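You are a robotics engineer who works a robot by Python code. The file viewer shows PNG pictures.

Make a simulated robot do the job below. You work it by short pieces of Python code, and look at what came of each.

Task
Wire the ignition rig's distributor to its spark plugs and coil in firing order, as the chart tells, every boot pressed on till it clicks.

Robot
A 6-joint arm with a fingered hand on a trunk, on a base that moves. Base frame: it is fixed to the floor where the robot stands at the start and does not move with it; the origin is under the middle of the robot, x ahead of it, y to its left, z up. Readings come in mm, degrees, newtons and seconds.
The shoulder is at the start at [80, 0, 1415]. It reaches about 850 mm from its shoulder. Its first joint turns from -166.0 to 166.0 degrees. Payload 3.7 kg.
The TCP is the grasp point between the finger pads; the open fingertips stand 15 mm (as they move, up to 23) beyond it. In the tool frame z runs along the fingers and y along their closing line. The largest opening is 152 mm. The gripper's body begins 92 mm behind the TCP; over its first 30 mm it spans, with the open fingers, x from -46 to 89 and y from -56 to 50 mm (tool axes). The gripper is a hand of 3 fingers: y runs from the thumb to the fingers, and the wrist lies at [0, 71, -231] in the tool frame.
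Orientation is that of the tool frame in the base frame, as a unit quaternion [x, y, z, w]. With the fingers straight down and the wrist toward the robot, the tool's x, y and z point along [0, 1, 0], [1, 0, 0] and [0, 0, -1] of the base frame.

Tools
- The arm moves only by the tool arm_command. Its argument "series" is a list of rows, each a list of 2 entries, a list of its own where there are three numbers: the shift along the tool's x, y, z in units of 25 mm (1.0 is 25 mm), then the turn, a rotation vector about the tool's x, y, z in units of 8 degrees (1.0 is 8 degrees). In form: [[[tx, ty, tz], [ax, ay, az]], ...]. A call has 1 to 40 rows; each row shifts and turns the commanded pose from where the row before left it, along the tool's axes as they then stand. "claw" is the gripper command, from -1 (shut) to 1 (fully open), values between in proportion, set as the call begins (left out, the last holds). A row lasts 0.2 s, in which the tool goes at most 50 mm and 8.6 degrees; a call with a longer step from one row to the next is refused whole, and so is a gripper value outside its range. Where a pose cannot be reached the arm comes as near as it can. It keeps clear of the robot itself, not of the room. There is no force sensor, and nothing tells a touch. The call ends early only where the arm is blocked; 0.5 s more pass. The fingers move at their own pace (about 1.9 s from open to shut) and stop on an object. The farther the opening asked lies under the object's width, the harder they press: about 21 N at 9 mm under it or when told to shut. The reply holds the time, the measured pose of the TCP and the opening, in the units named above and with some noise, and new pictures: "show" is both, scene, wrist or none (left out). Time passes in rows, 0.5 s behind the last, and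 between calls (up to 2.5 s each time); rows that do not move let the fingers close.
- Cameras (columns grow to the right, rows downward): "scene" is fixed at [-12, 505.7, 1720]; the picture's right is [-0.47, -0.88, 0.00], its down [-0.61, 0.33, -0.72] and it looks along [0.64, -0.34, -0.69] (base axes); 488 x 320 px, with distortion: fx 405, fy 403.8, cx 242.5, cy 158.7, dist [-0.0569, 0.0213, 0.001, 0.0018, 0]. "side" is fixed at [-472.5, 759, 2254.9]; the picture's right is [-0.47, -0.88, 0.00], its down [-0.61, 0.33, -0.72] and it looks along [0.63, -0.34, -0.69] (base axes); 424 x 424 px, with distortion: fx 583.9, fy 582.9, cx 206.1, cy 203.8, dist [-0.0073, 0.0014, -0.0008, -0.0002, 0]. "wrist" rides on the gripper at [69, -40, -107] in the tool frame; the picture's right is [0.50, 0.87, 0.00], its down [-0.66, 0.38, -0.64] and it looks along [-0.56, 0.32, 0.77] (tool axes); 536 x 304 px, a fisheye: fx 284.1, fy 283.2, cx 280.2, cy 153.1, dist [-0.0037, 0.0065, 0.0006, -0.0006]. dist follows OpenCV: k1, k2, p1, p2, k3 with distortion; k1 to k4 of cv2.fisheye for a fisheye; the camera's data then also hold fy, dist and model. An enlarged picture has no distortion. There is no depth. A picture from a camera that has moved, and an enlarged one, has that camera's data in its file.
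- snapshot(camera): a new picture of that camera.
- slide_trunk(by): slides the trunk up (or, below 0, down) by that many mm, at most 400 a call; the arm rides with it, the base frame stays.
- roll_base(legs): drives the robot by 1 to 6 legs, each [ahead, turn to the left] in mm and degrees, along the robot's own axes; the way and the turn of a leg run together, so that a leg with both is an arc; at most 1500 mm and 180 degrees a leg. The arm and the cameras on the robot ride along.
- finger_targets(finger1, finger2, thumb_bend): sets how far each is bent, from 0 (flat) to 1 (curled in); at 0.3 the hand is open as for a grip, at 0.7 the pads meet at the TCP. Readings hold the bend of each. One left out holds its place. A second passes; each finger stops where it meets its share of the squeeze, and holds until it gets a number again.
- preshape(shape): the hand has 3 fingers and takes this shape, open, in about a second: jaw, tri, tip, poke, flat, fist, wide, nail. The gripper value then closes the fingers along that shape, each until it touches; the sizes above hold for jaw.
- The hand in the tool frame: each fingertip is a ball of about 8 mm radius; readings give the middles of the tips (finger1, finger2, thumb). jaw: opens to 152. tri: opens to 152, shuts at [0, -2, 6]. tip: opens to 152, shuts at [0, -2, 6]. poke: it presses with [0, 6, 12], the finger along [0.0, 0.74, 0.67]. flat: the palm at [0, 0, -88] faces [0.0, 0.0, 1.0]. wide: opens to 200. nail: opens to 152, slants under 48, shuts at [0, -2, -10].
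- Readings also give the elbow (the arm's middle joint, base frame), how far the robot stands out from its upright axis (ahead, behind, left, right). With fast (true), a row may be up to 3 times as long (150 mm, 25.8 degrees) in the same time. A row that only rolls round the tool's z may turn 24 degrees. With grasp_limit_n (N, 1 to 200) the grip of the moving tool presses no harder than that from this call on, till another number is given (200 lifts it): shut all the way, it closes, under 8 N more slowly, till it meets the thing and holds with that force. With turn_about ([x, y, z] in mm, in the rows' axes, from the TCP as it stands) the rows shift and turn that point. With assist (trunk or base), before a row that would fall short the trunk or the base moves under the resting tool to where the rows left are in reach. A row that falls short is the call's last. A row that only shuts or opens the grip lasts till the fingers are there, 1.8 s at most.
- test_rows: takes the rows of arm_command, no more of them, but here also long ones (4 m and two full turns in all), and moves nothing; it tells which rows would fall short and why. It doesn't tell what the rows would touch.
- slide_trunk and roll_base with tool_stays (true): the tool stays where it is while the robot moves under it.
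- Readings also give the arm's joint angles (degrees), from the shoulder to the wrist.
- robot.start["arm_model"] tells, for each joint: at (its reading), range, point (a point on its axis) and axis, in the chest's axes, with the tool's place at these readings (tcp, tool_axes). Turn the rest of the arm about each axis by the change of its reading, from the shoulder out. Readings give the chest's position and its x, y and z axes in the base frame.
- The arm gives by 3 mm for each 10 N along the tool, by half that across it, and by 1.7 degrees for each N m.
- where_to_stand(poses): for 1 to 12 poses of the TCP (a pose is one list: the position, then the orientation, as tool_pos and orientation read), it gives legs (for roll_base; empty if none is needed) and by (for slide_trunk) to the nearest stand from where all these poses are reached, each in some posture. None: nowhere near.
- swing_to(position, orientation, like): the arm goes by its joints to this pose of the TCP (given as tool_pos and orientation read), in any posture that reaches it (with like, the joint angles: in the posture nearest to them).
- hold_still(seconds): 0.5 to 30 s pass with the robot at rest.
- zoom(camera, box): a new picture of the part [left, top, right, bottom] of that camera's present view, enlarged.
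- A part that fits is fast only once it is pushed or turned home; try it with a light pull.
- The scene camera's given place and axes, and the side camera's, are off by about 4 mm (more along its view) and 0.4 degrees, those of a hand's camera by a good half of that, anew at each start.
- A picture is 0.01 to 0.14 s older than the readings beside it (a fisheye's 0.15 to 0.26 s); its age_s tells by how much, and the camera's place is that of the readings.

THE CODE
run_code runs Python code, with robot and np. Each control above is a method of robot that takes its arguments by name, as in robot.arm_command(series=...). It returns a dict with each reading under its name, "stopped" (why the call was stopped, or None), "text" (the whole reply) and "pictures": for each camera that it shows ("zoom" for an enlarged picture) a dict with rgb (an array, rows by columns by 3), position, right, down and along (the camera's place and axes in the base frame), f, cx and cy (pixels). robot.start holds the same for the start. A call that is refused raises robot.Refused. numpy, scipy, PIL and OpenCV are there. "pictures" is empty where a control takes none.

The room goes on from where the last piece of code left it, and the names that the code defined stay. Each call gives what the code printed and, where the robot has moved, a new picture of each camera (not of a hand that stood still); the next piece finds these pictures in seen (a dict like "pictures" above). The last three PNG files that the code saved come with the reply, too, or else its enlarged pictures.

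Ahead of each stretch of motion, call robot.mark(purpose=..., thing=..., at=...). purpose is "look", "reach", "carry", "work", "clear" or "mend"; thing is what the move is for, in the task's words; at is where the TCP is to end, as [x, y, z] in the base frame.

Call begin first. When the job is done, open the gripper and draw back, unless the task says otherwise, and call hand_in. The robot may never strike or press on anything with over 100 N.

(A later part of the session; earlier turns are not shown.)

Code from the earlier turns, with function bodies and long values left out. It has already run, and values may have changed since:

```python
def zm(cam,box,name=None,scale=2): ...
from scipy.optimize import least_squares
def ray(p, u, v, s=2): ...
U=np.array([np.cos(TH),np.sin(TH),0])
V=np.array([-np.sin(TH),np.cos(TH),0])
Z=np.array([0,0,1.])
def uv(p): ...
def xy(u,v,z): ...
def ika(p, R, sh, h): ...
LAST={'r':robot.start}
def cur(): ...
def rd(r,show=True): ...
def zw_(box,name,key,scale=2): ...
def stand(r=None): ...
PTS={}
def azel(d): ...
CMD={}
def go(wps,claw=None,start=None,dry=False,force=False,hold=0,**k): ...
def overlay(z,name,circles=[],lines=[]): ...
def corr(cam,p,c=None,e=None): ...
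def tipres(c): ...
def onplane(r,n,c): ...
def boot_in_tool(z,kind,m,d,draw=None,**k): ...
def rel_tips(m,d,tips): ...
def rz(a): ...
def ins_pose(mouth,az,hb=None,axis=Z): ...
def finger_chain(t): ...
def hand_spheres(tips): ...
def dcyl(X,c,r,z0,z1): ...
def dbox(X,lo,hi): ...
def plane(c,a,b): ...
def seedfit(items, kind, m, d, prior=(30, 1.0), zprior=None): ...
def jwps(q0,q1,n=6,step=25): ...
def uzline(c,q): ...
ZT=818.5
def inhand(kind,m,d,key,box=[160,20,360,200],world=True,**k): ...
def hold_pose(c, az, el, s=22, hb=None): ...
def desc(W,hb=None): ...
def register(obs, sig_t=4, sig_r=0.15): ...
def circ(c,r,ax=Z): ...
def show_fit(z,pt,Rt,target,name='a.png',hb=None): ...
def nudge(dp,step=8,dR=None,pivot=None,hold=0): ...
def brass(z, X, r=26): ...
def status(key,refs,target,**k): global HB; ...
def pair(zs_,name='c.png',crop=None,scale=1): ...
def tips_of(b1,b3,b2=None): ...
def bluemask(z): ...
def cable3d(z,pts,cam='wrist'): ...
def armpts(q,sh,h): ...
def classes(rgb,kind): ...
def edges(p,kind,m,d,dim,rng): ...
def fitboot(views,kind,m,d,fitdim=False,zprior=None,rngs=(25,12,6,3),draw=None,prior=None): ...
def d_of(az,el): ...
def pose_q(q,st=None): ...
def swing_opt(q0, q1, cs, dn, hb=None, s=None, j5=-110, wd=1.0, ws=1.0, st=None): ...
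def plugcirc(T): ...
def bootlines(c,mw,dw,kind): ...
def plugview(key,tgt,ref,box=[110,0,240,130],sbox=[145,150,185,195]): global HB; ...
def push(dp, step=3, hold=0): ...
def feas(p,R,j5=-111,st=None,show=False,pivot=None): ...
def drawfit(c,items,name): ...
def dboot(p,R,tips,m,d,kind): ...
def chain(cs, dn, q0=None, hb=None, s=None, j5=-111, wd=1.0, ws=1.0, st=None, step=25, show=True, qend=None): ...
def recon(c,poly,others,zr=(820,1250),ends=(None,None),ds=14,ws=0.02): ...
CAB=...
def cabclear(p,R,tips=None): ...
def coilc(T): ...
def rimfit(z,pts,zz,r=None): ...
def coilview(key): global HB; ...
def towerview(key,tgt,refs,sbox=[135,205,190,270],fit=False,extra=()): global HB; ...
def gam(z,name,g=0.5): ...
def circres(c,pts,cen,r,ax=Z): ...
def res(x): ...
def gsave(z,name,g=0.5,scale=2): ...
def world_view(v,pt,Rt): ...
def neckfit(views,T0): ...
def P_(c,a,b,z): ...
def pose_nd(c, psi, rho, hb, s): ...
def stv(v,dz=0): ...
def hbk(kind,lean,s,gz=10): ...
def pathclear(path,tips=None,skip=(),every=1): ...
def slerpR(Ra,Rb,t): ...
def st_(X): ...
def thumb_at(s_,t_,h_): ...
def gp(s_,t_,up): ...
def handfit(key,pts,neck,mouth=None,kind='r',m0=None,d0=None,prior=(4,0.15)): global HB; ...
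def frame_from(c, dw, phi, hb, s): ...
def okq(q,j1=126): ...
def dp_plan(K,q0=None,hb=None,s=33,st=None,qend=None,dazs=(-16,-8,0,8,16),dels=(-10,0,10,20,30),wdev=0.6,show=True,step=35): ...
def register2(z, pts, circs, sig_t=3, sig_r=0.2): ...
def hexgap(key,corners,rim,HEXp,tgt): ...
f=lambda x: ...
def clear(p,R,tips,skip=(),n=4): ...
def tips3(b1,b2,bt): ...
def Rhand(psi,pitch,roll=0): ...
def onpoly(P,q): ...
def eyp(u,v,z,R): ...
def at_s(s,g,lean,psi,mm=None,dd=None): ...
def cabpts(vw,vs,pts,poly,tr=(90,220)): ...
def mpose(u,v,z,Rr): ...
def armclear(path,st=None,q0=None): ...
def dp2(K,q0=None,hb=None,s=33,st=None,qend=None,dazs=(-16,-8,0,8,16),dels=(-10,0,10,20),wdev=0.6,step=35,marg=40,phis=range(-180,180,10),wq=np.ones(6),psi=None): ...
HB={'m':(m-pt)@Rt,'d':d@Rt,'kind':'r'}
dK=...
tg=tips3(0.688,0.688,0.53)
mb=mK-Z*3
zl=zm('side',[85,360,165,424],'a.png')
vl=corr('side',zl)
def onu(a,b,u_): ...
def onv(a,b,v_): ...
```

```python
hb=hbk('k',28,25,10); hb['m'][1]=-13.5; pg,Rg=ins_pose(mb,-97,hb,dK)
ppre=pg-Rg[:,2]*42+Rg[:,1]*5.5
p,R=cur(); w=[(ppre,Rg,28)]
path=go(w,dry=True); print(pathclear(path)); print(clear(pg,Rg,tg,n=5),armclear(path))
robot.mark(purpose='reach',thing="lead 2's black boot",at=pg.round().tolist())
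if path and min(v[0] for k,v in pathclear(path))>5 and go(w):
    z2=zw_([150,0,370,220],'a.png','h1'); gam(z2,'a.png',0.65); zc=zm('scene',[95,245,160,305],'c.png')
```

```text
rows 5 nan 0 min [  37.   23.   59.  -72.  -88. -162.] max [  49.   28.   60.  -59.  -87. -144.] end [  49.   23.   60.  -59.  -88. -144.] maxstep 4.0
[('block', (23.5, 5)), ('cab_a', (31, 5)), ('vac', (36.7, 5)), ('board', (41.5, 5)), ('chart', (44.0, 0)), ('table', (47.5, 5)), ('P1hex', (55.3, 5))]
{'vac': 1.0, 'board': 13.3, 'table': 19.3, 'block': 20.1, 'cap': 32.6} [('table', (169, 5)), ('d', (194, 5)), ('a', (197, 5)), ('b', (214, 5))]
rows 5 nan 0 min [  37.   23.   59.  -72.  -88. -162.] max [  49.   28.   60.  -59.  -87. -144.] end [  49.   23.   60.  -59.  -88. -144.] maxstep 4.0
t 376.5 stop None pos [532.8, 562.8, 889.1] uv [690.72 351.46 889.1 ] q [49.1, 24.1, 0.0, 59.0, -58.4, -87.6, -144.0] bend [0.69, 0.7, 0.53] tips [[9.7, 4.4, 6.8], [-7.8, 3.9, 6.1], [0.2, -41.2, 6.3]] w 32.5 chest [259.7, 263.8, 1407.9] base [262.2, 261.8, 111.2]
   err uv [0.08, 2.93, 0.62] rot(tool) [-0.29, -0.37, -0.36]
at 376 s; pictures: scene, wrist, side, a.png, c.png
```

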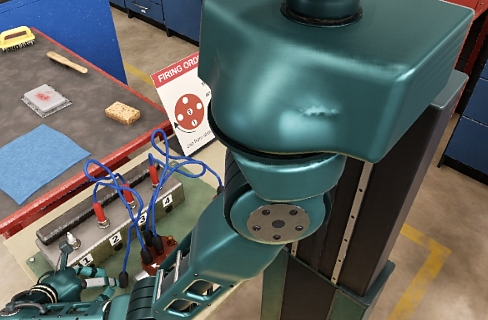

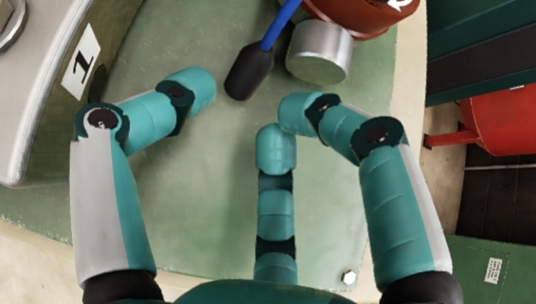

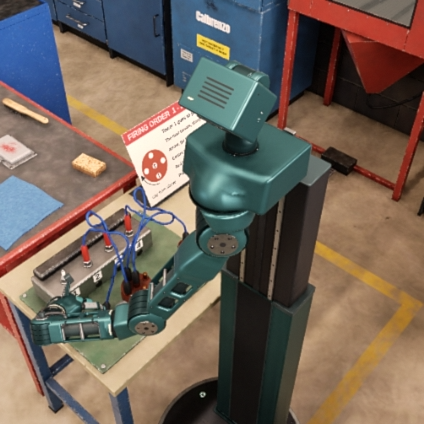

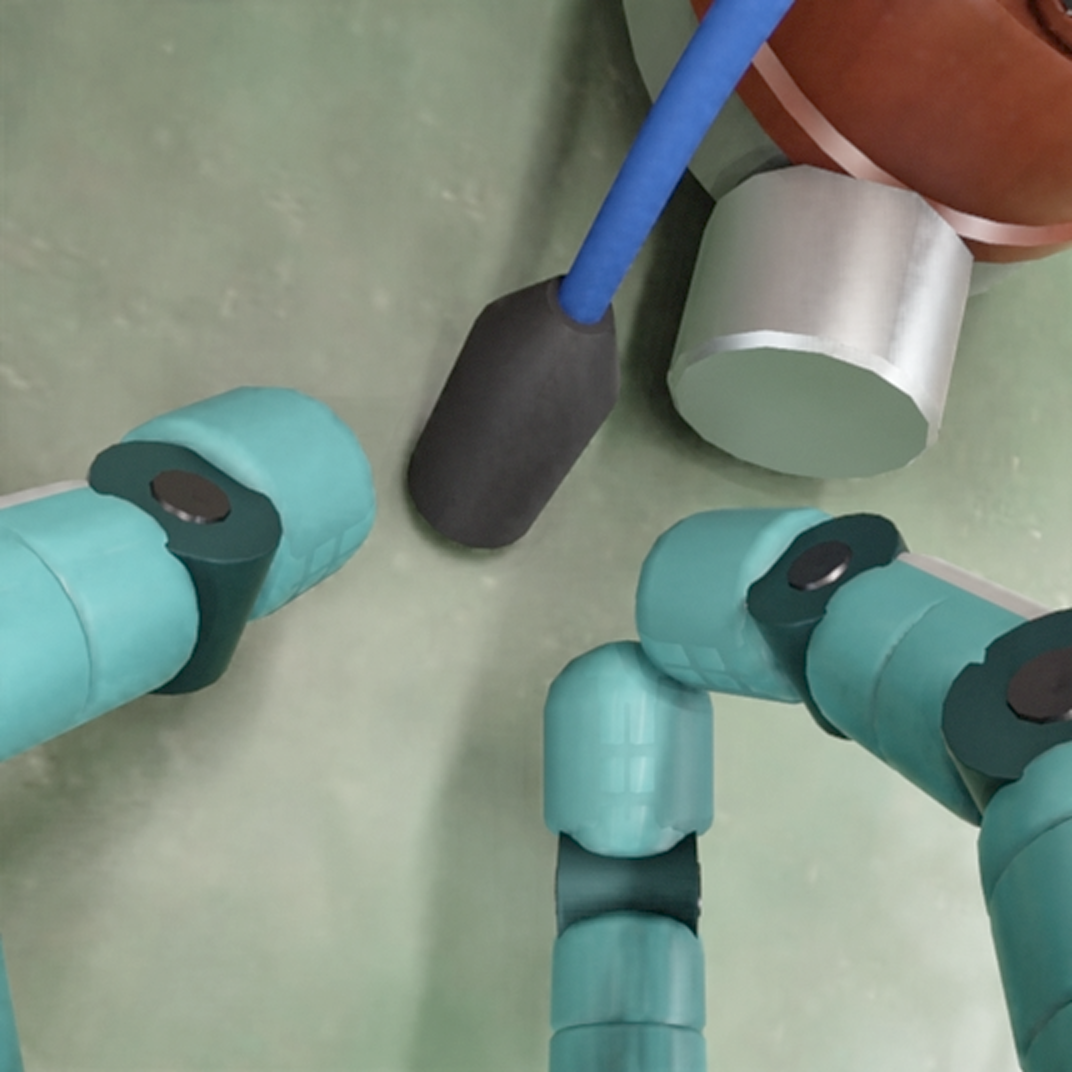

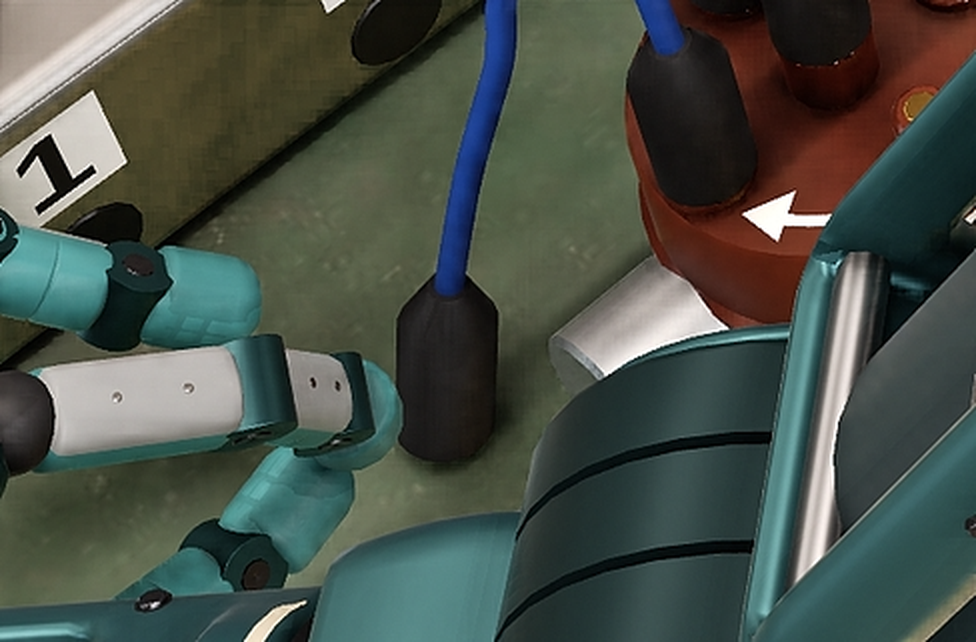

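```python
p,R=cur(); vw=world_view(z2,p,R); vC=corr('scene',zc)
ptsW=[(408,475),(418,512),(450,542),(490,549),(520,538),(570,470),(618,395),(614,315),(560,276),(488,306),(450,380),(415,450)]
m1,d1,e=seedfit([(vw,ptsW,(584,303),None)],'k',mb,dK); print(uv(m1),azel(d1),e)
mb,dK,e=seedfit([(vw,ptsW,(584,303),None),(vC,[(400,440),(415,458),(445,464),(478,455),(495,430),(498,312),(397,318),(432,277),(468,277)],(451,283),None)],'k',mb,dK); print(uv(mb),azel(dK),e)
can=[(682,378),(700,360),(750,347),(820,354),(880,378),(918,410),(928,440),(905,468),(850,478),(780,472),(715,445),(680,410)]
r_=least_squares(lambda x:circres(vw,can,xy(x[0],x[1],x[2]),x[3],V).tolist()+[(x[3]-18.5)*2],[663,296,860,19]); print(r_.x,r_.fun.round(1))
drawfit(vw,[('k',mb,dK)],'a.png')
for psi in (-90,-97):
    pg,Rg=ins_pose(mb,psi,hb,dK); print(psi,clear(pg,Rg,LAST['r']['fingertips'],n=3),[uv(pg+Rg@np.array(t)).round().tolist() for t in LAST['r']['fingertips']],rel_tips(hb['m'],hb['d'],LAST['r']['fingertips']))
```

```text
[702.34 313.1  823.69] (-90.8, 71.3) 0.38
[703.5  314.63 831.63] (-86.6, 75.5) 1.82
[668.11 302.9  871.12  18.48] [-0.4  0.2  0.6  0.3 -0.3 -0.5 -0.2  0.4 -0.   0.4 -0.2 -0.3 -0. ]
-90 {'vac': -1.0, 'board': 16.1, 'table': 22.1} [[686.0, 304.0, 865.0], [686.0, 317.0, 853.0], [732.0, 311.0, 858.0]] [[35.1, 18.0, 1.7], [19.9, 18.8, -7.1], [26.9, 27.9, -3.2]]
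-97 {'vac': 1.3, 'board': 16.8, 'block': 19.2} [[686.0, 306.0, 866.0], [687.0, 319.0, 854.0], [732.0, 308.0, 857.0]] [[35.1, 18.0, 1.7], [19.9, 18.8, -7.1], [26.9, 27.9, -3.2]]
at 376 s; pictures: a.png
```

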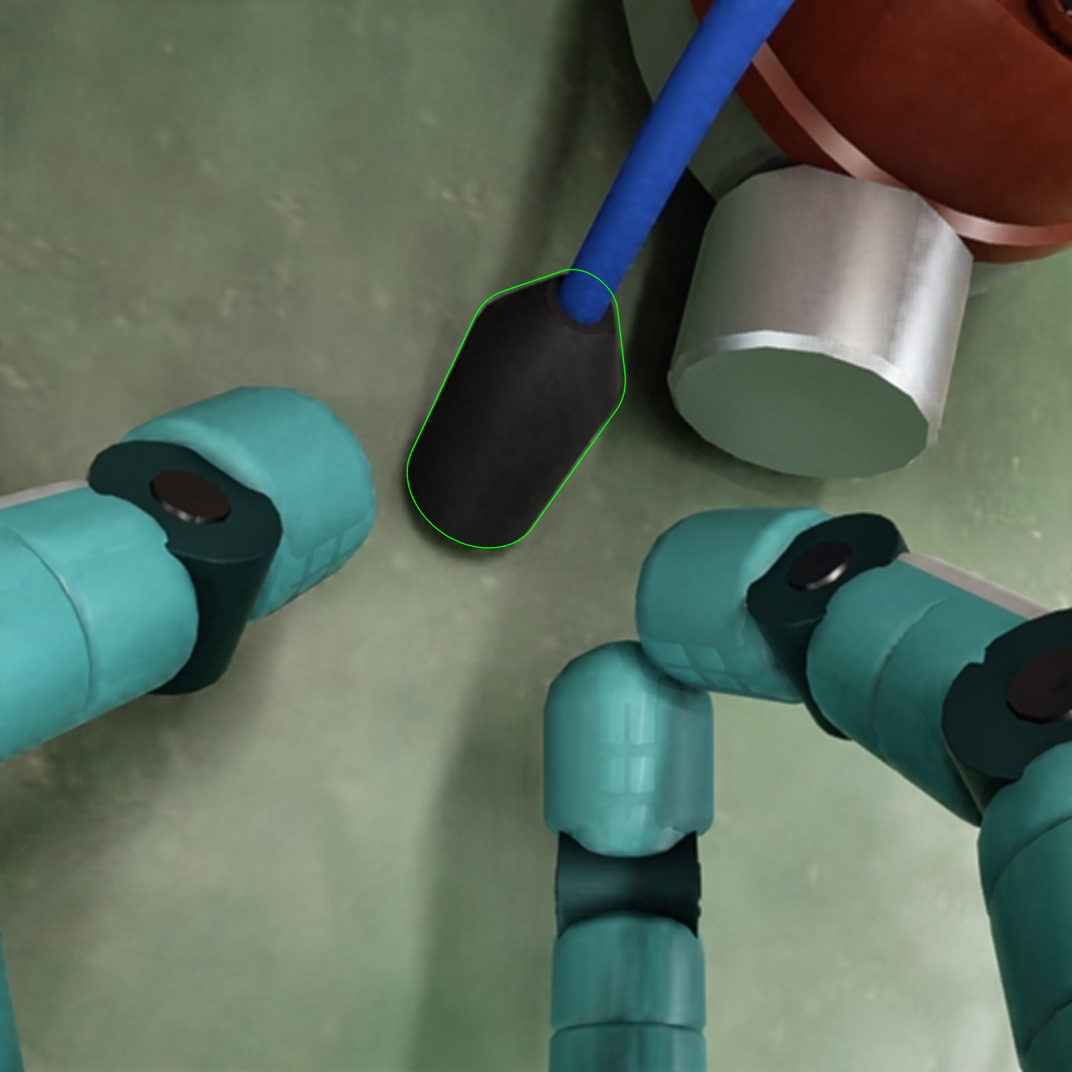

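```python
mb=xy(703,313.9,827.8); dK=d_of(-88.5,73.3)
hb=hbk('k',28,23.5,10); hb['m'][1]=-14.5; pg,Rg=ins_pose(mb,-99,hb,dK)
w=[(pg-Rg[:,2]*12+Rg[:,1]*4.5,Rg,12),(pg,Rg,6)]
path=go(w,dry=True); print(pathclear(path)); print([[dboot(p_,R_,[t],mb,dK,'k') for t in LAST['r']['fingertips']] for p_,R_ in path])
if go(w):
    z2=zw_([190,40,350,200],None,'h1'); gam(z2,'a.png',0.6)
```

```text
rows 6 nan 0 min [  49.   21.   59.  -58.  -88. -144.] max [  54.   24.   60.  -56.  -83. -143.] end [  54.   21.   59.  -56.  -83. -143.] maxstep 1.0
[('vac', (-0.3, 6)), ('cab_a', (11, 6)), ('board', (12.7, 6)), ('table', (18.7, 6)), ('block', (19.5, 6)), ('cap', (31.0, 6)), ('T3', (32.6, 6))]
[[30.5, 34.8, 32.0], [21.8, 26.7, 23.1], [13.9, 19.0, 15.1], [7.7, 12.3, 9.2], [3.7, 7.2, 6.5], [1.0, 3.3, 6.2], [-0.8, -0.0, 7.1]]
rows 6 nan 0 min [  49.   21.   59.  -58.  -88. -144.] max [  54.   24.   60.  -56.  -83. -143.] end [  54.   21.   59.  -56.  -83. -143.] maxstep 1.0
t 378.2 stop None pos [548.0, 530.5, 861.5] uv [694.2  315.93 861.5 ] q [54.3, 21.7, 0.0, 58.4, -56.4, -83.0, -143.5] bend [0.69, 0.7, 0.53] tips [[9.7, 4.4, 6.8], [-7.8, 3.9, 6.1], [0.2, -41.2, 6.3]] w 32.5 chest [259.4, 263.9, 1407.9] base [262.2, 261.8, 111.2]
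   err uv [3.83, -0.48, 3.41] rot(tool) [0.11, 0.56, -0.02]
at 378 s; pictures: scene, wrist, side, a.png
```

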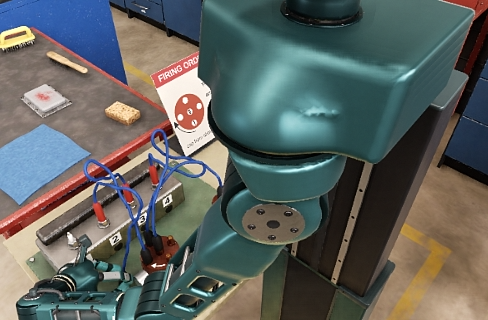

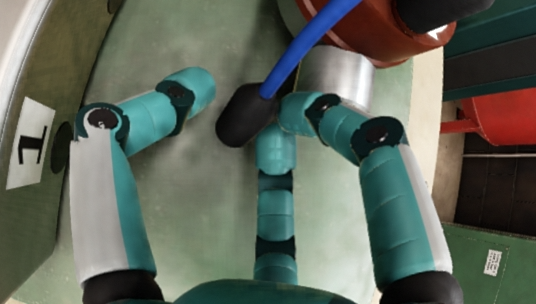

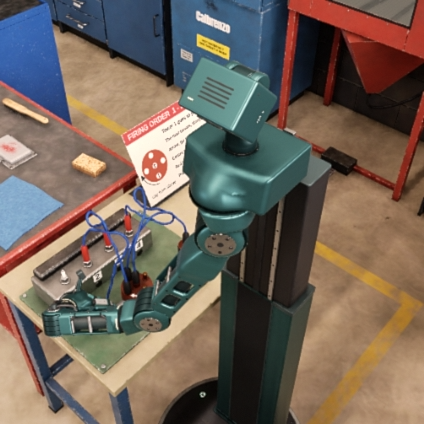

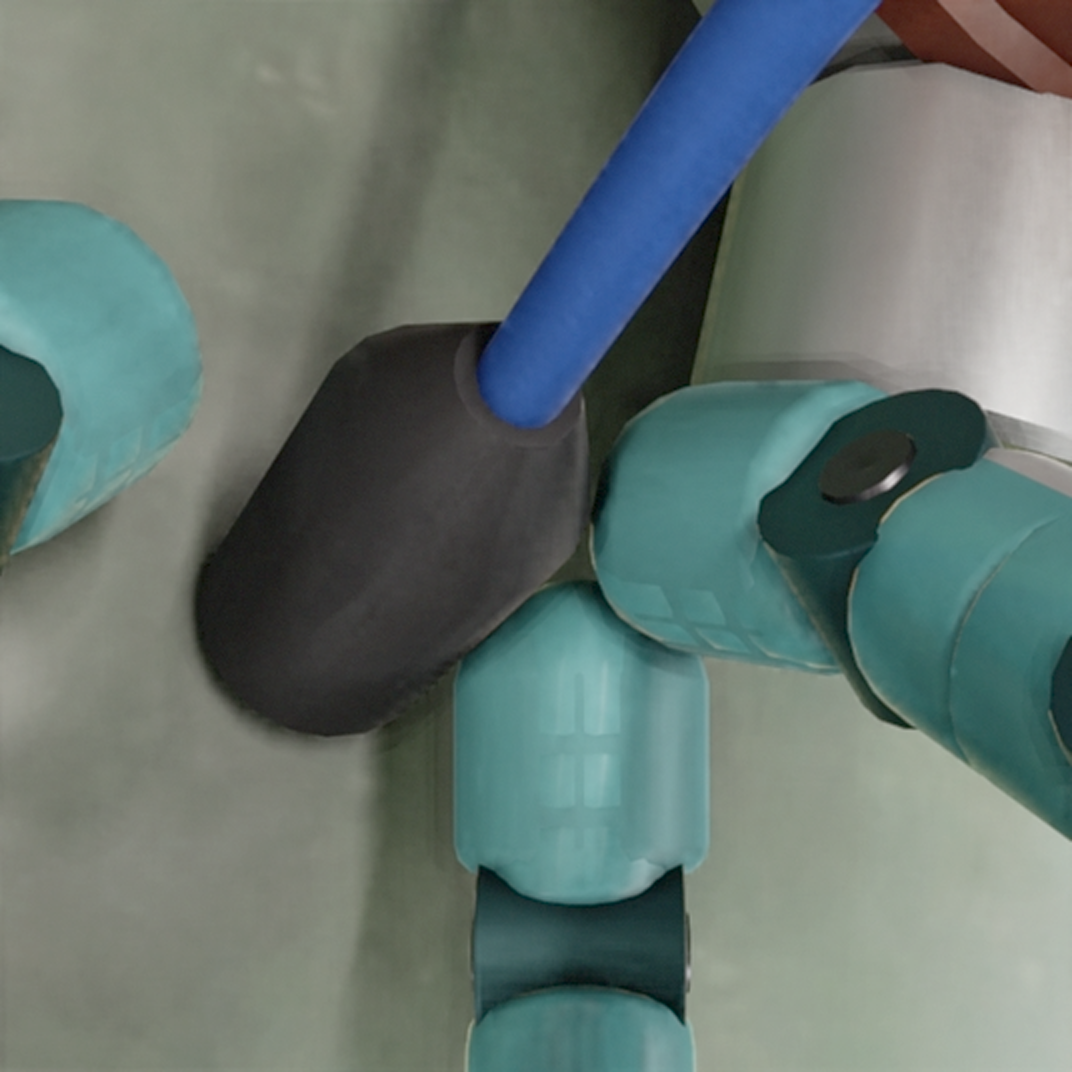

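```python
p,R=cur()
handfit('h1',[(195,610),(208,668),(260,718),(325,737),(375,730),(480,645),(575,555),(588,470),(582,395),(498,322),(400,325),(335,365),(205,560)],(524,385),kind='k',m0=(mb-p)@R,d0=dK@R,prior=(3,0.15))
mt,dt=HB['m'],HB['d']; print('axis at x=0',(mt-dt*mt[0]/dt[0]).round(1),-mt[0]/dt[0],uv(p+R@mt))
```

```text
m [-23.5 -14.7  21.2] d [0.88, 0.004, -0.475] lean 28.4 yaw 0.3 e 0.74 [[36.1, 19.2, 3.1], [21.1, 19.4, -5.8], [27.8, 26.7, -1.8]]
axis at x=0 [  0.  -14.6   8.5] 26.72324934225004 [707.17 314.94 829.14]
at 378 s; pictures: a.png
```

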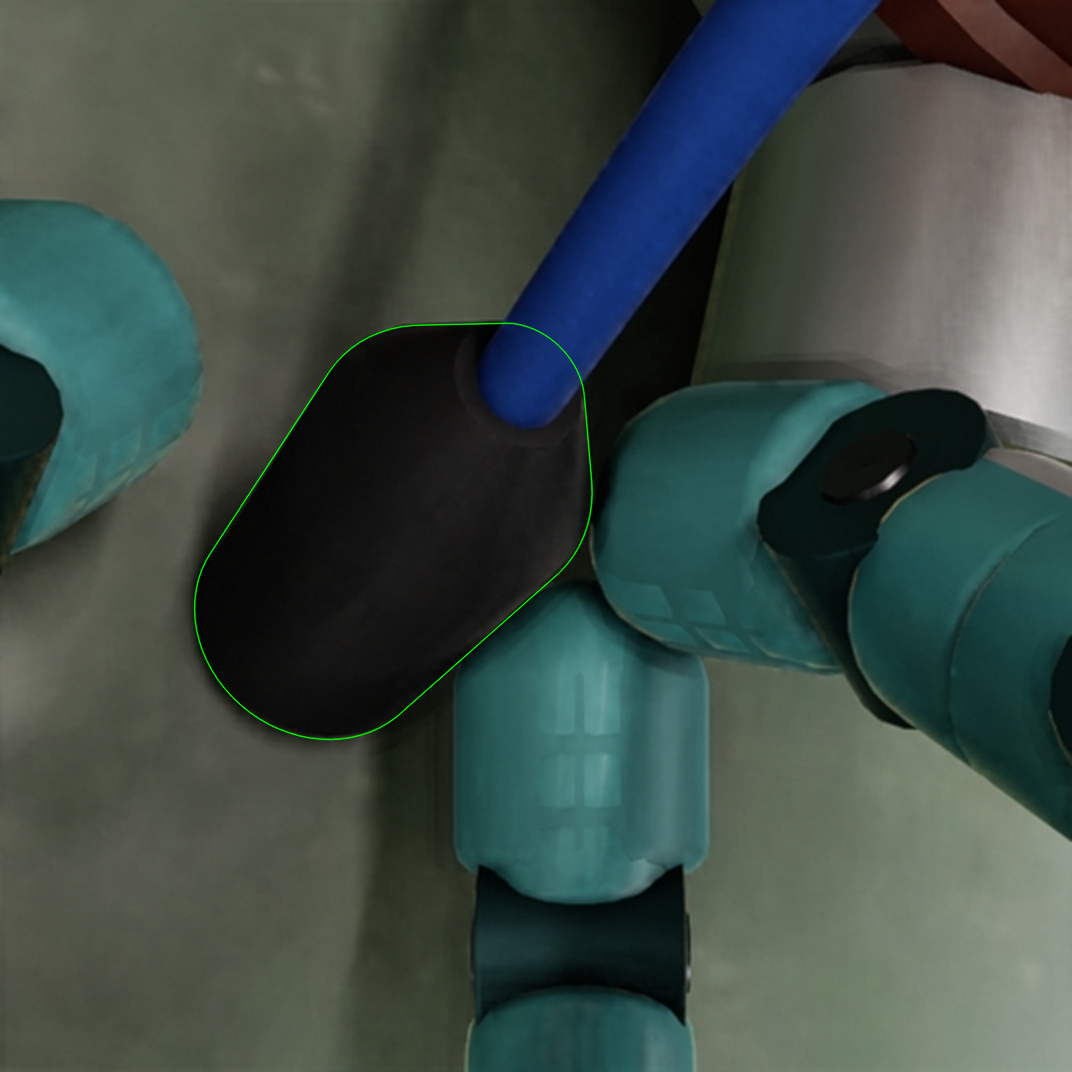

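```python
import inspect
print(LAST.keys() if hasattr(LAST,'keys') else LAST)
print(cur())
```

```text
dict_keys(['r'])
(array([548. , 530.5, 861.5]), array([[ 0.17, -0.98,  0.1 ],
       [-0.67, -0.19, -0.72],
       [ 0.72,  0.05, -0.69]]))
at 378 s; pictures: none, as the robot has not moved
```

```python
from PIL import Image
r=robot.snapshot(camera='wrist'); Image.fromarray(r['pictures']['wrist']['rgb']).resize((1072,608),Image.LANCZOS).save('w.png')
r=robot.snapshot(camera='scene'); Image.fromarray(r['pictures']['scene']['rgb']).resize((976,640),Image.LANCZOS).save('s.png')
r=robot.snapshot(camera='side'); Image.fromarray(r['pictures']['side']['rgb']).resize((848,848),Image.LANCZOS).save('d.png')
print(r['text'])
```

```text
taken
at 378 s; pictures: w.png, s.png, d.png
```

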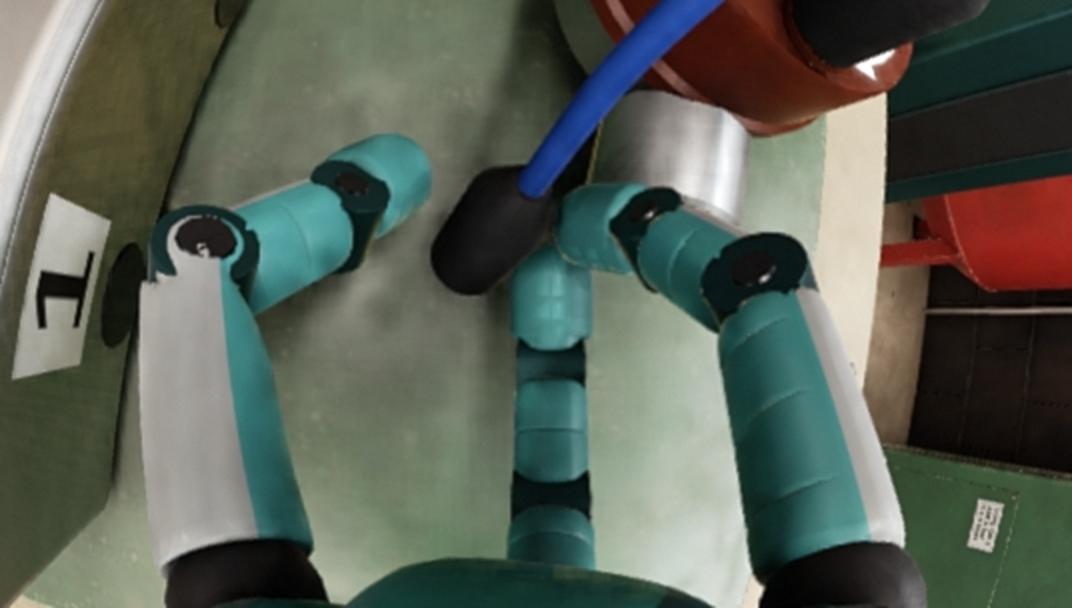

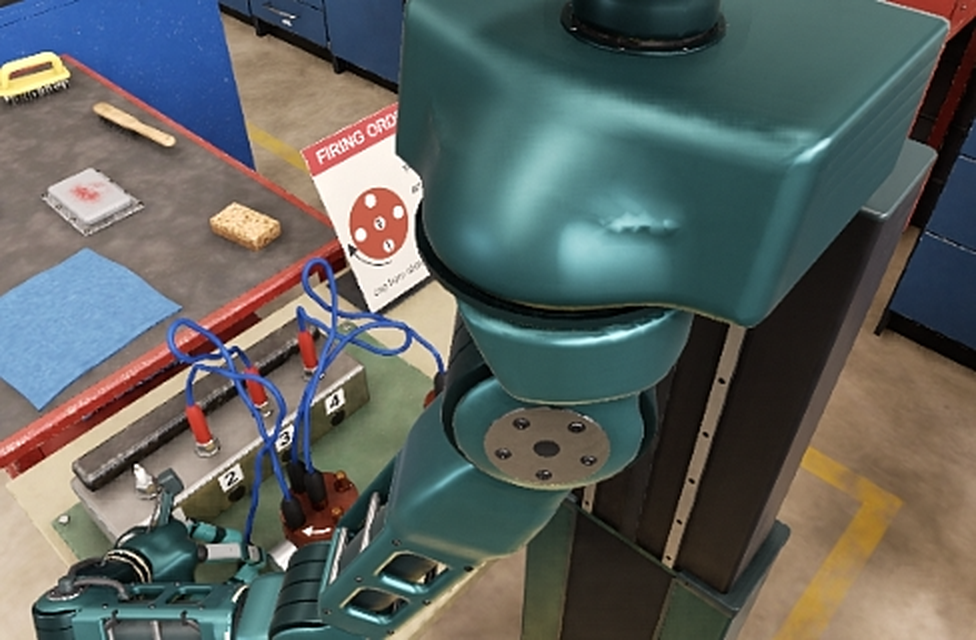

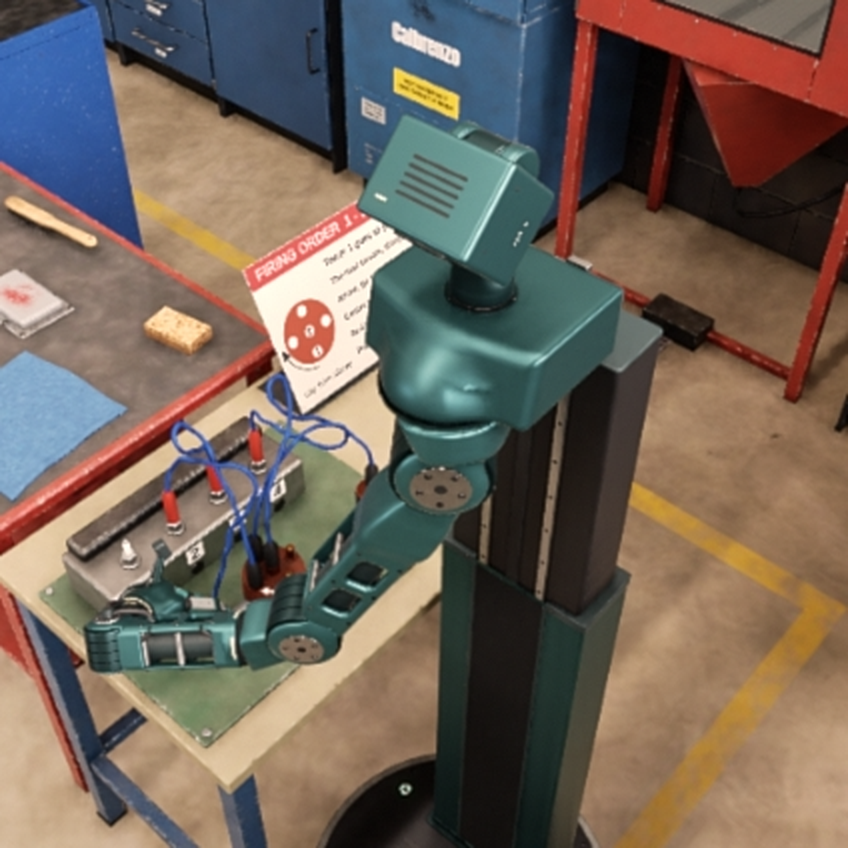

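```python
print(HB, CMD['p'], uv(CMD['p']))
p,R=cur(); tips=LAST['r']['fingertips']; print(tips, LAST['r']['bend'])
m=p+R@HB['m']; d=R@HB['d']; print(uv(m),uv(d))
for ds,dz in [(0,0),(2,0),(2,1.5),(2.5,1.5),(2,1)]:
    dp=-d*ds-R@np.cross(HB['d'],[0,1,0])*dz*np.sign(np.cross(HB['d'],[0,1,0])[2])
    mm=R.T@(m-(p+dp)); s=-mm[0]/HB['d'][0]
    print(ds,dz,uv(dp).round(1),'s',round(s,1),(mm+s*HB['d']).round(1),clear(p+dp,R,tips))
```

```text
{'m': array([-23.51, -14.67,  21.17]), 'd': array([ 0.88,  0.  , -0.48]), 'kind': 'k'} [544.23 529.66 858.09] [690.37 316.41 858.09]
[[9.7, 4.4, 6.8], [-7.8, 3.9, 6.1], [0.2, -41.2, 6.3]] [0.69, 0.7, 0.53]
[707.17 314.94 829.14] [ 0.01 -0.27  0.96]
0 0 [0. 0. 0.] s 26.7 [  0.  -14.6   8.5] {'vac': 0.6, 'block': 15.7, 'board': 15.9, 'table': 21.9}
2 0 [-0.   0.5 -1.9] s 24.7 [  0.  -14.6   8.5] {'vac': 0.8, 'board': 14.0, 'block': 15.7, 'table': 20.0}
2 1.5 [ 0.2  2.  -1.5] s 23.9 [  0.  -14.6  10.2] {'vac': 2.2, 'board': 14.4, 'block': 15.5, 'table': 20.4}
2.5 1.5 [ 0.2  2.1 -2. ] s 23.4 [  0.  -14.6  10.2] {'vac': 2.3, 'board': 13.9, 'block': 15.5, 'table': 19.9}
2 1 [ 0.2  1.5 -1.7] s 24.2 [  0.  -14.6   9.6] {'vac': 1.7, 'board': 14.2, 'block': 15.6, 'table': 20.2}
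at 378 s; pictures: none, as the robot has not moved
```

```python
p,R=cur()
robot.mark(purpose='reach',thing='black boot of lead 2',at=(p+xy(0.2,2,-1.5)-xy(0,0,0)).round(0).tolist())
if push(U*0.2+V*2.0-Z*1.5,step=3):
    rd(robot.finger_targets(thumb_bend=0.74))
z=zw_([170,40,350,190],'w.png','a_g1')
print(z['rgb'].shape)
```

```text
rows 1 nan 0 min [  54.   21.   58.  -56.  -83. -143.] max [  54.   22.   59.  -56.  -83. -143.] end [  54.   22.   58.  -56.  -83. -143.] maxstep 1.0
t 378.9 stop None pos [546.5, 533.2, 859.6] uv [693.7  318.98 859.6 ] q [54.0, 22.2, 0.0, 57.3, -56.4, -82.8, -142.7] bend [0.69, 0.7, 0.53] tips [[9.7, 4.4, 6.8], [-7.8, 3.9, 6.1], [0.2, -41.2, 6.3]] w 32.5 chest [259.3, 264.1, 1407.9] base [262.2, 261.8, 111.2]
   err uv [3.13, 0.57, 3.01] rot(tool) [0.28, 0.75, -0.04]
t 380.1 stop None pos [546.5, 533.3, 859.7] uv [693.73 319.07 859.7 ] q [53.9, 22.2, 0.0, 57.3, -56.4, -82.8, -142.7] bend [0.69, 0.69, 0.65] tips [[10.5, 5.5, 6.6], [-8.0, 5.5, 7.2], [0.0, -26.1, 10.7]] w 18.8 chest [259.4, 264.0, 1407.9] base [262.2, 261.8, 111.2]
(536, 536, 3)
at 380 s; pictures: scene, wrist, side, w.png
```

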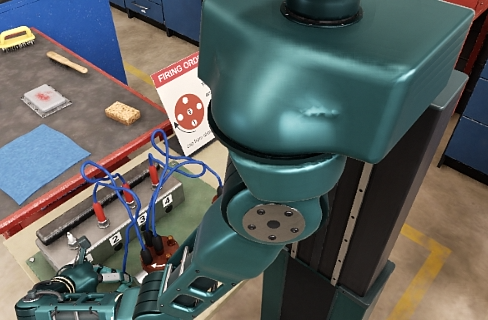

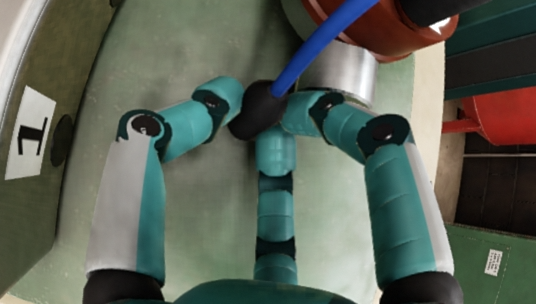

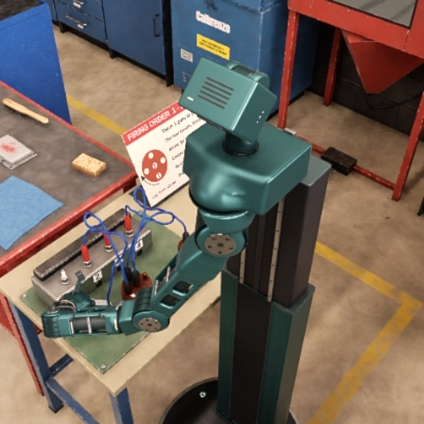

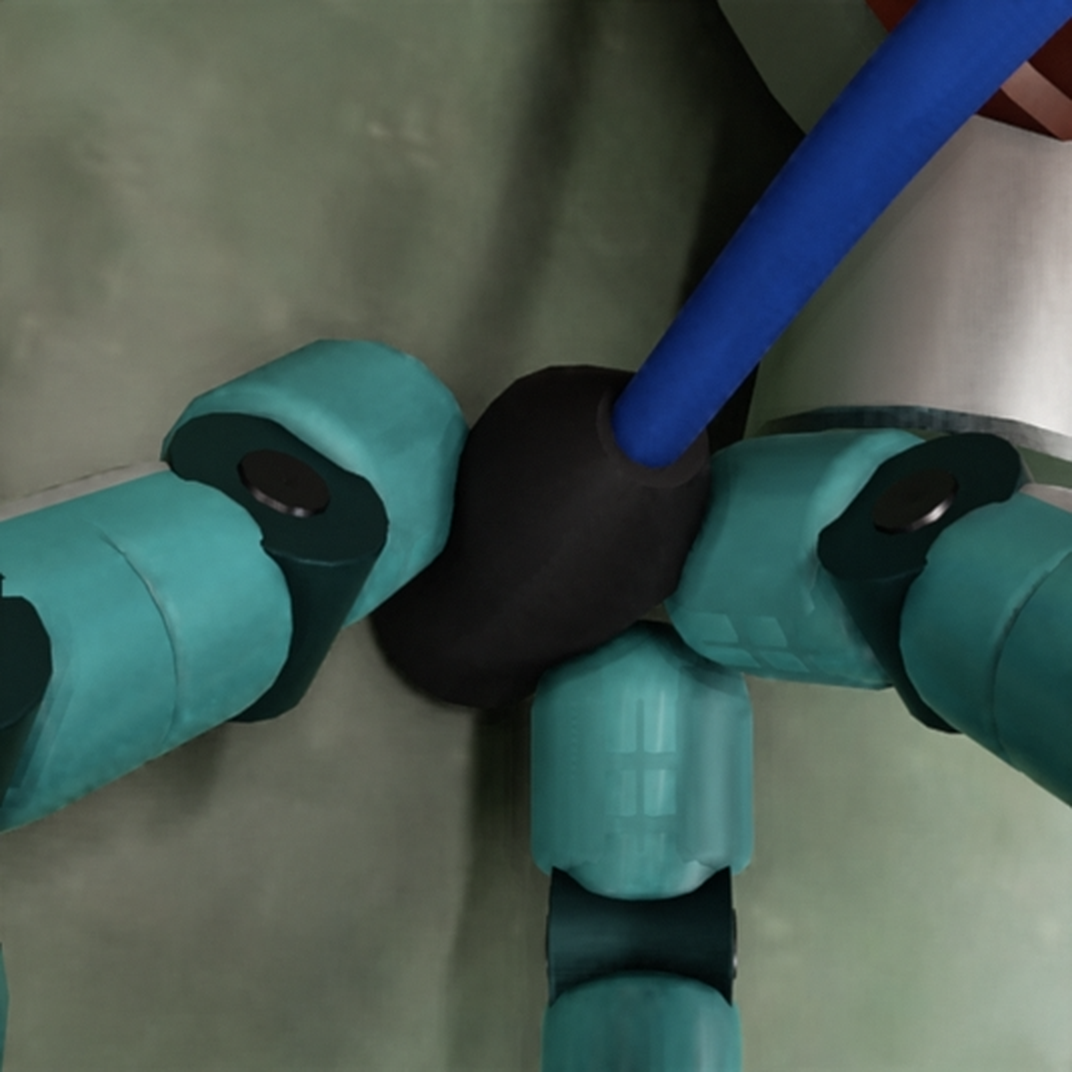

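```python
handfit('a_g1',[(375,625),(392,668),(430,696),(480,707),(525,697),(600,642),(660,603),(480,410),(520,378),(560,366),(620,371)],(652,432),kind='k',prior=(4,0.2))
```

```text
m [-18.9 -10.2  25.9] d [0.83, -0.003, -0.558] lean 33.9 yaw -0.2 e 0.81 [[35.1, 15.8, 0.3], [19.4, 18.4, -9.5], [24.2, 16.0, -2.1]]
at 380 s; pictures: a.png
```

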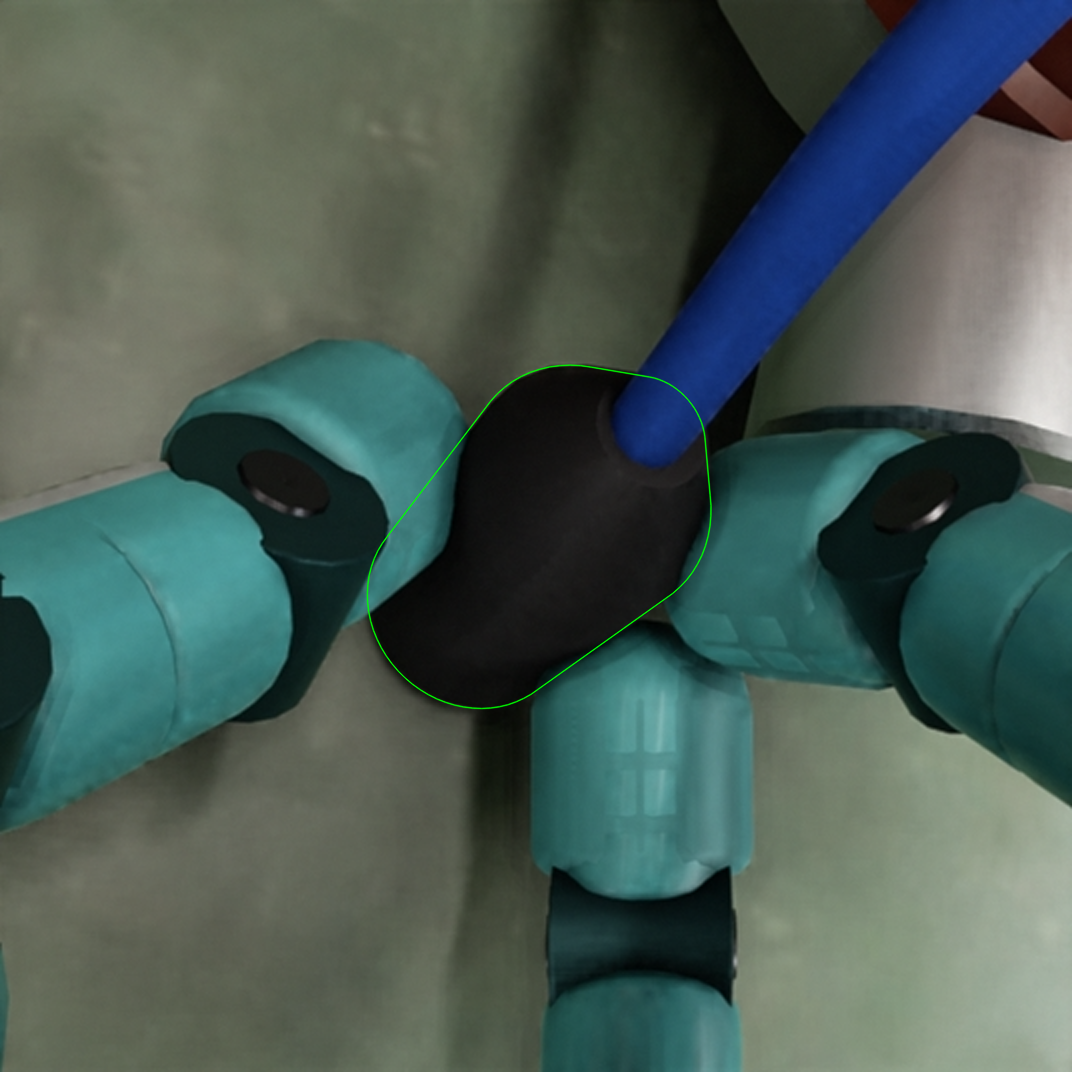

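```python
sh,h=stand(); print(uv(sh),h)
for k in CAB: print(k,uv(CAB[k])[::max(1,len(CAB[k])//12)].round().tolist())
tips=LAST['r']['fingertips']
for sv,sz in [(-125,1475),(-125,1440),(-60,1475),(0,1475),(243,1408),(243,1475)]:
    print('stand',sv,sz)
    for psi in (15,25,30,35,45,55,65):
        p,R=ins_pose(PTS['T2']-Z*19,psi); s=ika(p,R,xy(335,sv,sz),h)
        print('  ',psi,[q.round().tolist() for q in s], clear(p,R,tips,skip=('T2',),n=3) if sv==-125 and sz==1475 else '')
```

```text
[ 330.67  241.65 1407.9 ] 111.21727835540523
e [[696.0, 220.0, 962.0], [705.0, 203.0, 994.0], [711.0, 183.0, 1024.0], [713.0, 157.0, 1046.0], [713.0, 129.0, 1064.0], [717.0, 91.0, 1064.0], [702.0, 59.0, 1064.0], [669.0, 56.0, 1062.0], [678.0, 82.0, 1052.0], [721.0, 90.0, 1042.0], [771.0, 91.0, 1032.0], [824.0, 90.0, 1024.0], [834.0, 93.0, 992.0]]
b [[664.0, 220.0, 976.0], [686.0, 204.0, 996.0], [700.0, 186.0, 1022.0], [706.0, 166.0, 1050.0], [710.0, 142.0, 1074.0], [721.0, 118.0, 1094.0], [739.0, 99.0, 1116.0], [762.0, 88.0, 1138.0], [758.0, 117.0, 1144.0], [739.0, 120.0, 1120.0], [728.0, 95.0, 1090.0], [717.0, 62.0, 1068.0], [701.0, 35.0, 1040.0], [680.0, 15.0, 1010.0], [653.0, 20.0, 986.0]]
d [[663.0, 254.0, 962.0], [677.0, 251.0, 986.0], [690.0, 246.0, 1010.0], [702.0, 242.0, 1034.0], [717.0, 240.0, 1056.0], [733.0, 241.0, 1076.0], [744.0, 240.0, 1100.0], [756.0, 241.0, 1122.0], [768.0, 248.0, 1142.0], [775.0, 263.0, 1160.0], [768.0, 282.0, 1159.0], [763.0, 280.0, 1136.0], [781.0, 253.0, 1100.0], [805.0, 217.0, 1064.0], [829.0, 184.0, 1020.0]]
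a [[835.0, 261.0, 992.0], [839.0, 250.0, 1016.0], [831.0, 237.0, 1036.0], [799.0, 228.0, 1048.0], [766.0, 221.0, 1060.0], [736.0, 214.0, 1068.0], [708.0, 214.0, 1070.0], [689.0, 222.0, 1060.0], [688.0, 234.0, 1038.0], [697.0, 248.0, 1012.0], [701.0, 259.0, 986.0], [701.0, 270.0, 958.0], [703.0, 281.0, 928.0], [704.0, 293.0, 898.0]]
stand -125 1475
   15 [[42.0, -9.0, 94.0, 27.0, -22.0, 84.0], [42.0, -9.0, 94.0, -153.0, 22.0, -96.0]] {'TC': 0.3, 'T1': 8.6, 'cap': 13.8}
   25 [[52.0, -10.0, 94.0, 53.0, -35.0, 53.0], [52.0, -10.0, 94.0, -127.0, 35.0, -127.0]] {'TC': 3.4, 'T1': 9.9, 'cap': 14.1}
   30 [[56.0, -9.0, 94.0, 58.0, -43.0, 44.0], [56.0, -9.0, 94.0, -122.0, 43.0, -136.0]] {'TC': 4.6, 'T1': 10.8, 'cap': 14.2}
   35 [[60.0, -8.0, 93.0, 62.0, -51.0, 38.0], [60.0, -8.0, 93.0, -118.0, 51.0, -142.0]] {'TC': 5.9, 'T1': 12.0, 'cap': 14.3}
   45 [[67.0, -5.0, 89.0, 65.0, -66.0, 29.0], [67.0, -5.0, 89.0, -115.0, 66.0, -151.0]] {'TC': 8.6, 'cap': 14.2, 'T1': 14.5}
   55 [[72.0, 0.0, 84.0, 65.0, -79.0, 22.0], [72.0, 0.0, 84.0, -115.0, 79.0, -158.0]] {'TC': 11.4, 'cap': 14.0, 'T1': 16.9}
   65 [[75.0, 6.0, 76.0, 65.0, -91.0, 15.0], [75.0, 6.0, 76.0, -115.0, 91.0, -165.0]] {'coil': 13.1, 'cap': 13.6, 'TC': 14.1}
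stand -125 1440
   15 [[42.0, -10.0, 103.0, 20.0, -29.0, 91.0], [42.0, -10.0, 103.0, -160.0, 29.0, -89.0]] 
   25 [[52.0, -11.0, 103.0, 45.0, -40.0, 62.0], [52.0, -11.0, 103.0, -135.0, 40.0, -118.0]] 
   30 [[56.0, -10.0, 102.0, 52.0, -47.0, 53.0], [56.0, -10.0, 102.0, -128.0, 47.0, -127.0]] 
   35 [[60.0, -9.0, 101.0, 57.0, -55.0, 46.0], [60.0, -9.0, 101.0, -123.0, 55.0, -134.0]] 
   45 [[67.0, -5.0, 98.0, 62.0, -70.0, 36.0], [67.0, -5.0, 98.0, -118.0, 70.0, -144.0]] 
   55 [[72.0, -1.0, 93.0, 64.0, -83.0, 29.0], [72.0, -1.0, 93.0, -116.0, 83.0, -151.0]] 
   65 [[75.0, 5.0, 86.0, 65.0, -94.0, 23.0], [75.0, 5.0, 86.0, -115.0, 94.0, -157.0]] 
stand -60 1475
   15 [[55.0, -17.0, 100.0, 48.0, -29.0, 59.0], [55.0, -17.0, 100.0, -132.0, 29.0, -121.0]] 
   25 [[66.0, -16.0, 99.0, 61.0, -47.0, 39.0], [66.0, -16.0, 99.0, -119.0, 47.0, -141.0]] 
   30 [[71.0, -14.0, 98.0, 64.0, -55.0, 34.0], [71.0, -14.0, 98.0, -116.0, 55.0, -146.0]] 
   35 [[75.0, -12.0, 97.0, 65.0, -64.0, 30.0], [75.0, -12.0, 97.0, -115.0, 64.0, -150.0]] 
   45 [[81.0, -8.0, 92.0, 65.0, -79.0, 23.0], [81.0, -8.0, 92.0, -115.0, 79.0, -157.0]] 
   55 [[85.0, -2.0, 87.0, 65.0, -91.0, 17.0], [85.0, -2.0, 87.0, -115.0, 91.0, -163.0]] 
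   65 [[87.0, 4.0, 79.0, 63.0, -101.0, 11.0], [87.0, 4.0, 79.0, -117.0, 101.0, -169.0]] 
stand 0 1475
   15 [[72.0, -21.0, 103.0, 61.0, -43.0, 40.0], [72.0, -21.0, 103.0, -119.0, 43.0, -140.0]] 
   25 [[83.0, -18.0, 101.0, 65.0, -62.0, 29.0], [83.0, -18.0, 101.0, -115.0, 62.0, -151.0]] 
   30 [[88.0, -16.0, 100.0, 66.0, -70.0, 25.0], [88.0, -16.0, 100.0, -114.0, 70.0, -155.0]] 
   35 [[91.0, -14.0, 98.0, 65.0, -78.0, 22.0], [91.0, -14.0, 98.0, -115.0, 78.0, -158.0]] 
   45 [[95.0, -8.0, 93.0, 65.0, -91.0, 17.0], [95.0, -8.0, 93.0, -115.0, 91.0, -163.0]] 
   55 [[97.0, -2.0, 87.0, 63.0, -102.0, 12.0], [97.0, -2.0, 87.0, -117.0, 102.0, -168.0]] 
   65 [[98.0, 4.0, 79.0, 60.0, -110.0, 5.0], [98.0, 4.0, 79.0, -120.0, 110.0, -175.0]] 
stand 243 1408
   15 [[143.0, -9.0, 109.0, 66.0, -113.0, 23.0], [143.0, -9.0, 109.0, -114.0, 113.0, -157.0]] 
   25 [[142.0, -3.0, 102.0, 66.0, -122.0, 19.0], [142.0, -3.0, 102.0, -114.0, 122.0, -161.0]] 
   30 [[142.0, 0.0, 99.0, 65.0, -126.0, 16.0], [142.0, 0.0, 99.0, -115.0, 126.0, -164.0]] 
   35 [[141.0, 3.0, 95.0, 64.0, -129.0, 13.0], [141.0, 3.0, 95.0, -116.0, 129.0, -167.0]] 
   45 [[139.0, 9.0, 87.0, 61.0, -135.0, 7.0], [139.0, 9.0, 87.0, -119.0, 135.0, -173.0]] 
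   55 [[136.0, 15.0, 79.0, 55.0, -140.0, -2.0], [136.0, 15.0, 79.0, -125.0, 140.0, 178.0]] 
   65 [[133.0, 21.0, 70.0, 46.0, -143.0, -13.0], [133.0, 21.0, 70.0, -134.0, 143.0, 167.0]] 
stand 243 1475
   15 [[143.0, -8.0, 93.0, 62.0, -107.0, 9.0], [143.0, -8.0, 93.0, -118.0, 107.0, -171.0]] 
   25 [[142.0, -2.0, 86.0, 59.0, -115.0, 4.0], [142.0, -2.0, 86.0, -121.0, 115.0, -176.0]] 
   30 [[142.0, 1.0, 83.0, 57.0, -118.0, 1.0], [142.0, 1.0, 83.0, -123.0, 118.0, -179.0]] 
   35 [[141.0, 5.0, 79.0, 55.0, -121.0, -2.0], [141.0, 5.0, 79.0, -125.0, 121.0, 178.0]] 
   45 [[139.0, 11.0, 70.0, 50.0, -126.0, -10.0], [139.0, 11.0, 70.0, -130.0, 126.0, 170.0]] 
   55 [[136.0, 18.0, 60.0, 43.0, -129.0, -19.0], [136.0, 18.0, 60.0, -137.0, 129.0, 161.0]] 
   65 [[133.0, 26.0, 47.0, 34.0, -130.0, -30.0], [133.0, 26.0, 47.0, -146.0, 130.0, 150.0]]
at 380 s; pictures: none, as the robot has not moved
```

```python
zs=zm('scene',[60,130,200,290],'s.png'); zd=zm('side',[60,190,170,310],'d.png')
overlay(zs,'a.png',[],[CAB[k] for k in 'ad'])
```

```text
at 380 s; pictures: s.png, d.png, a.png
```

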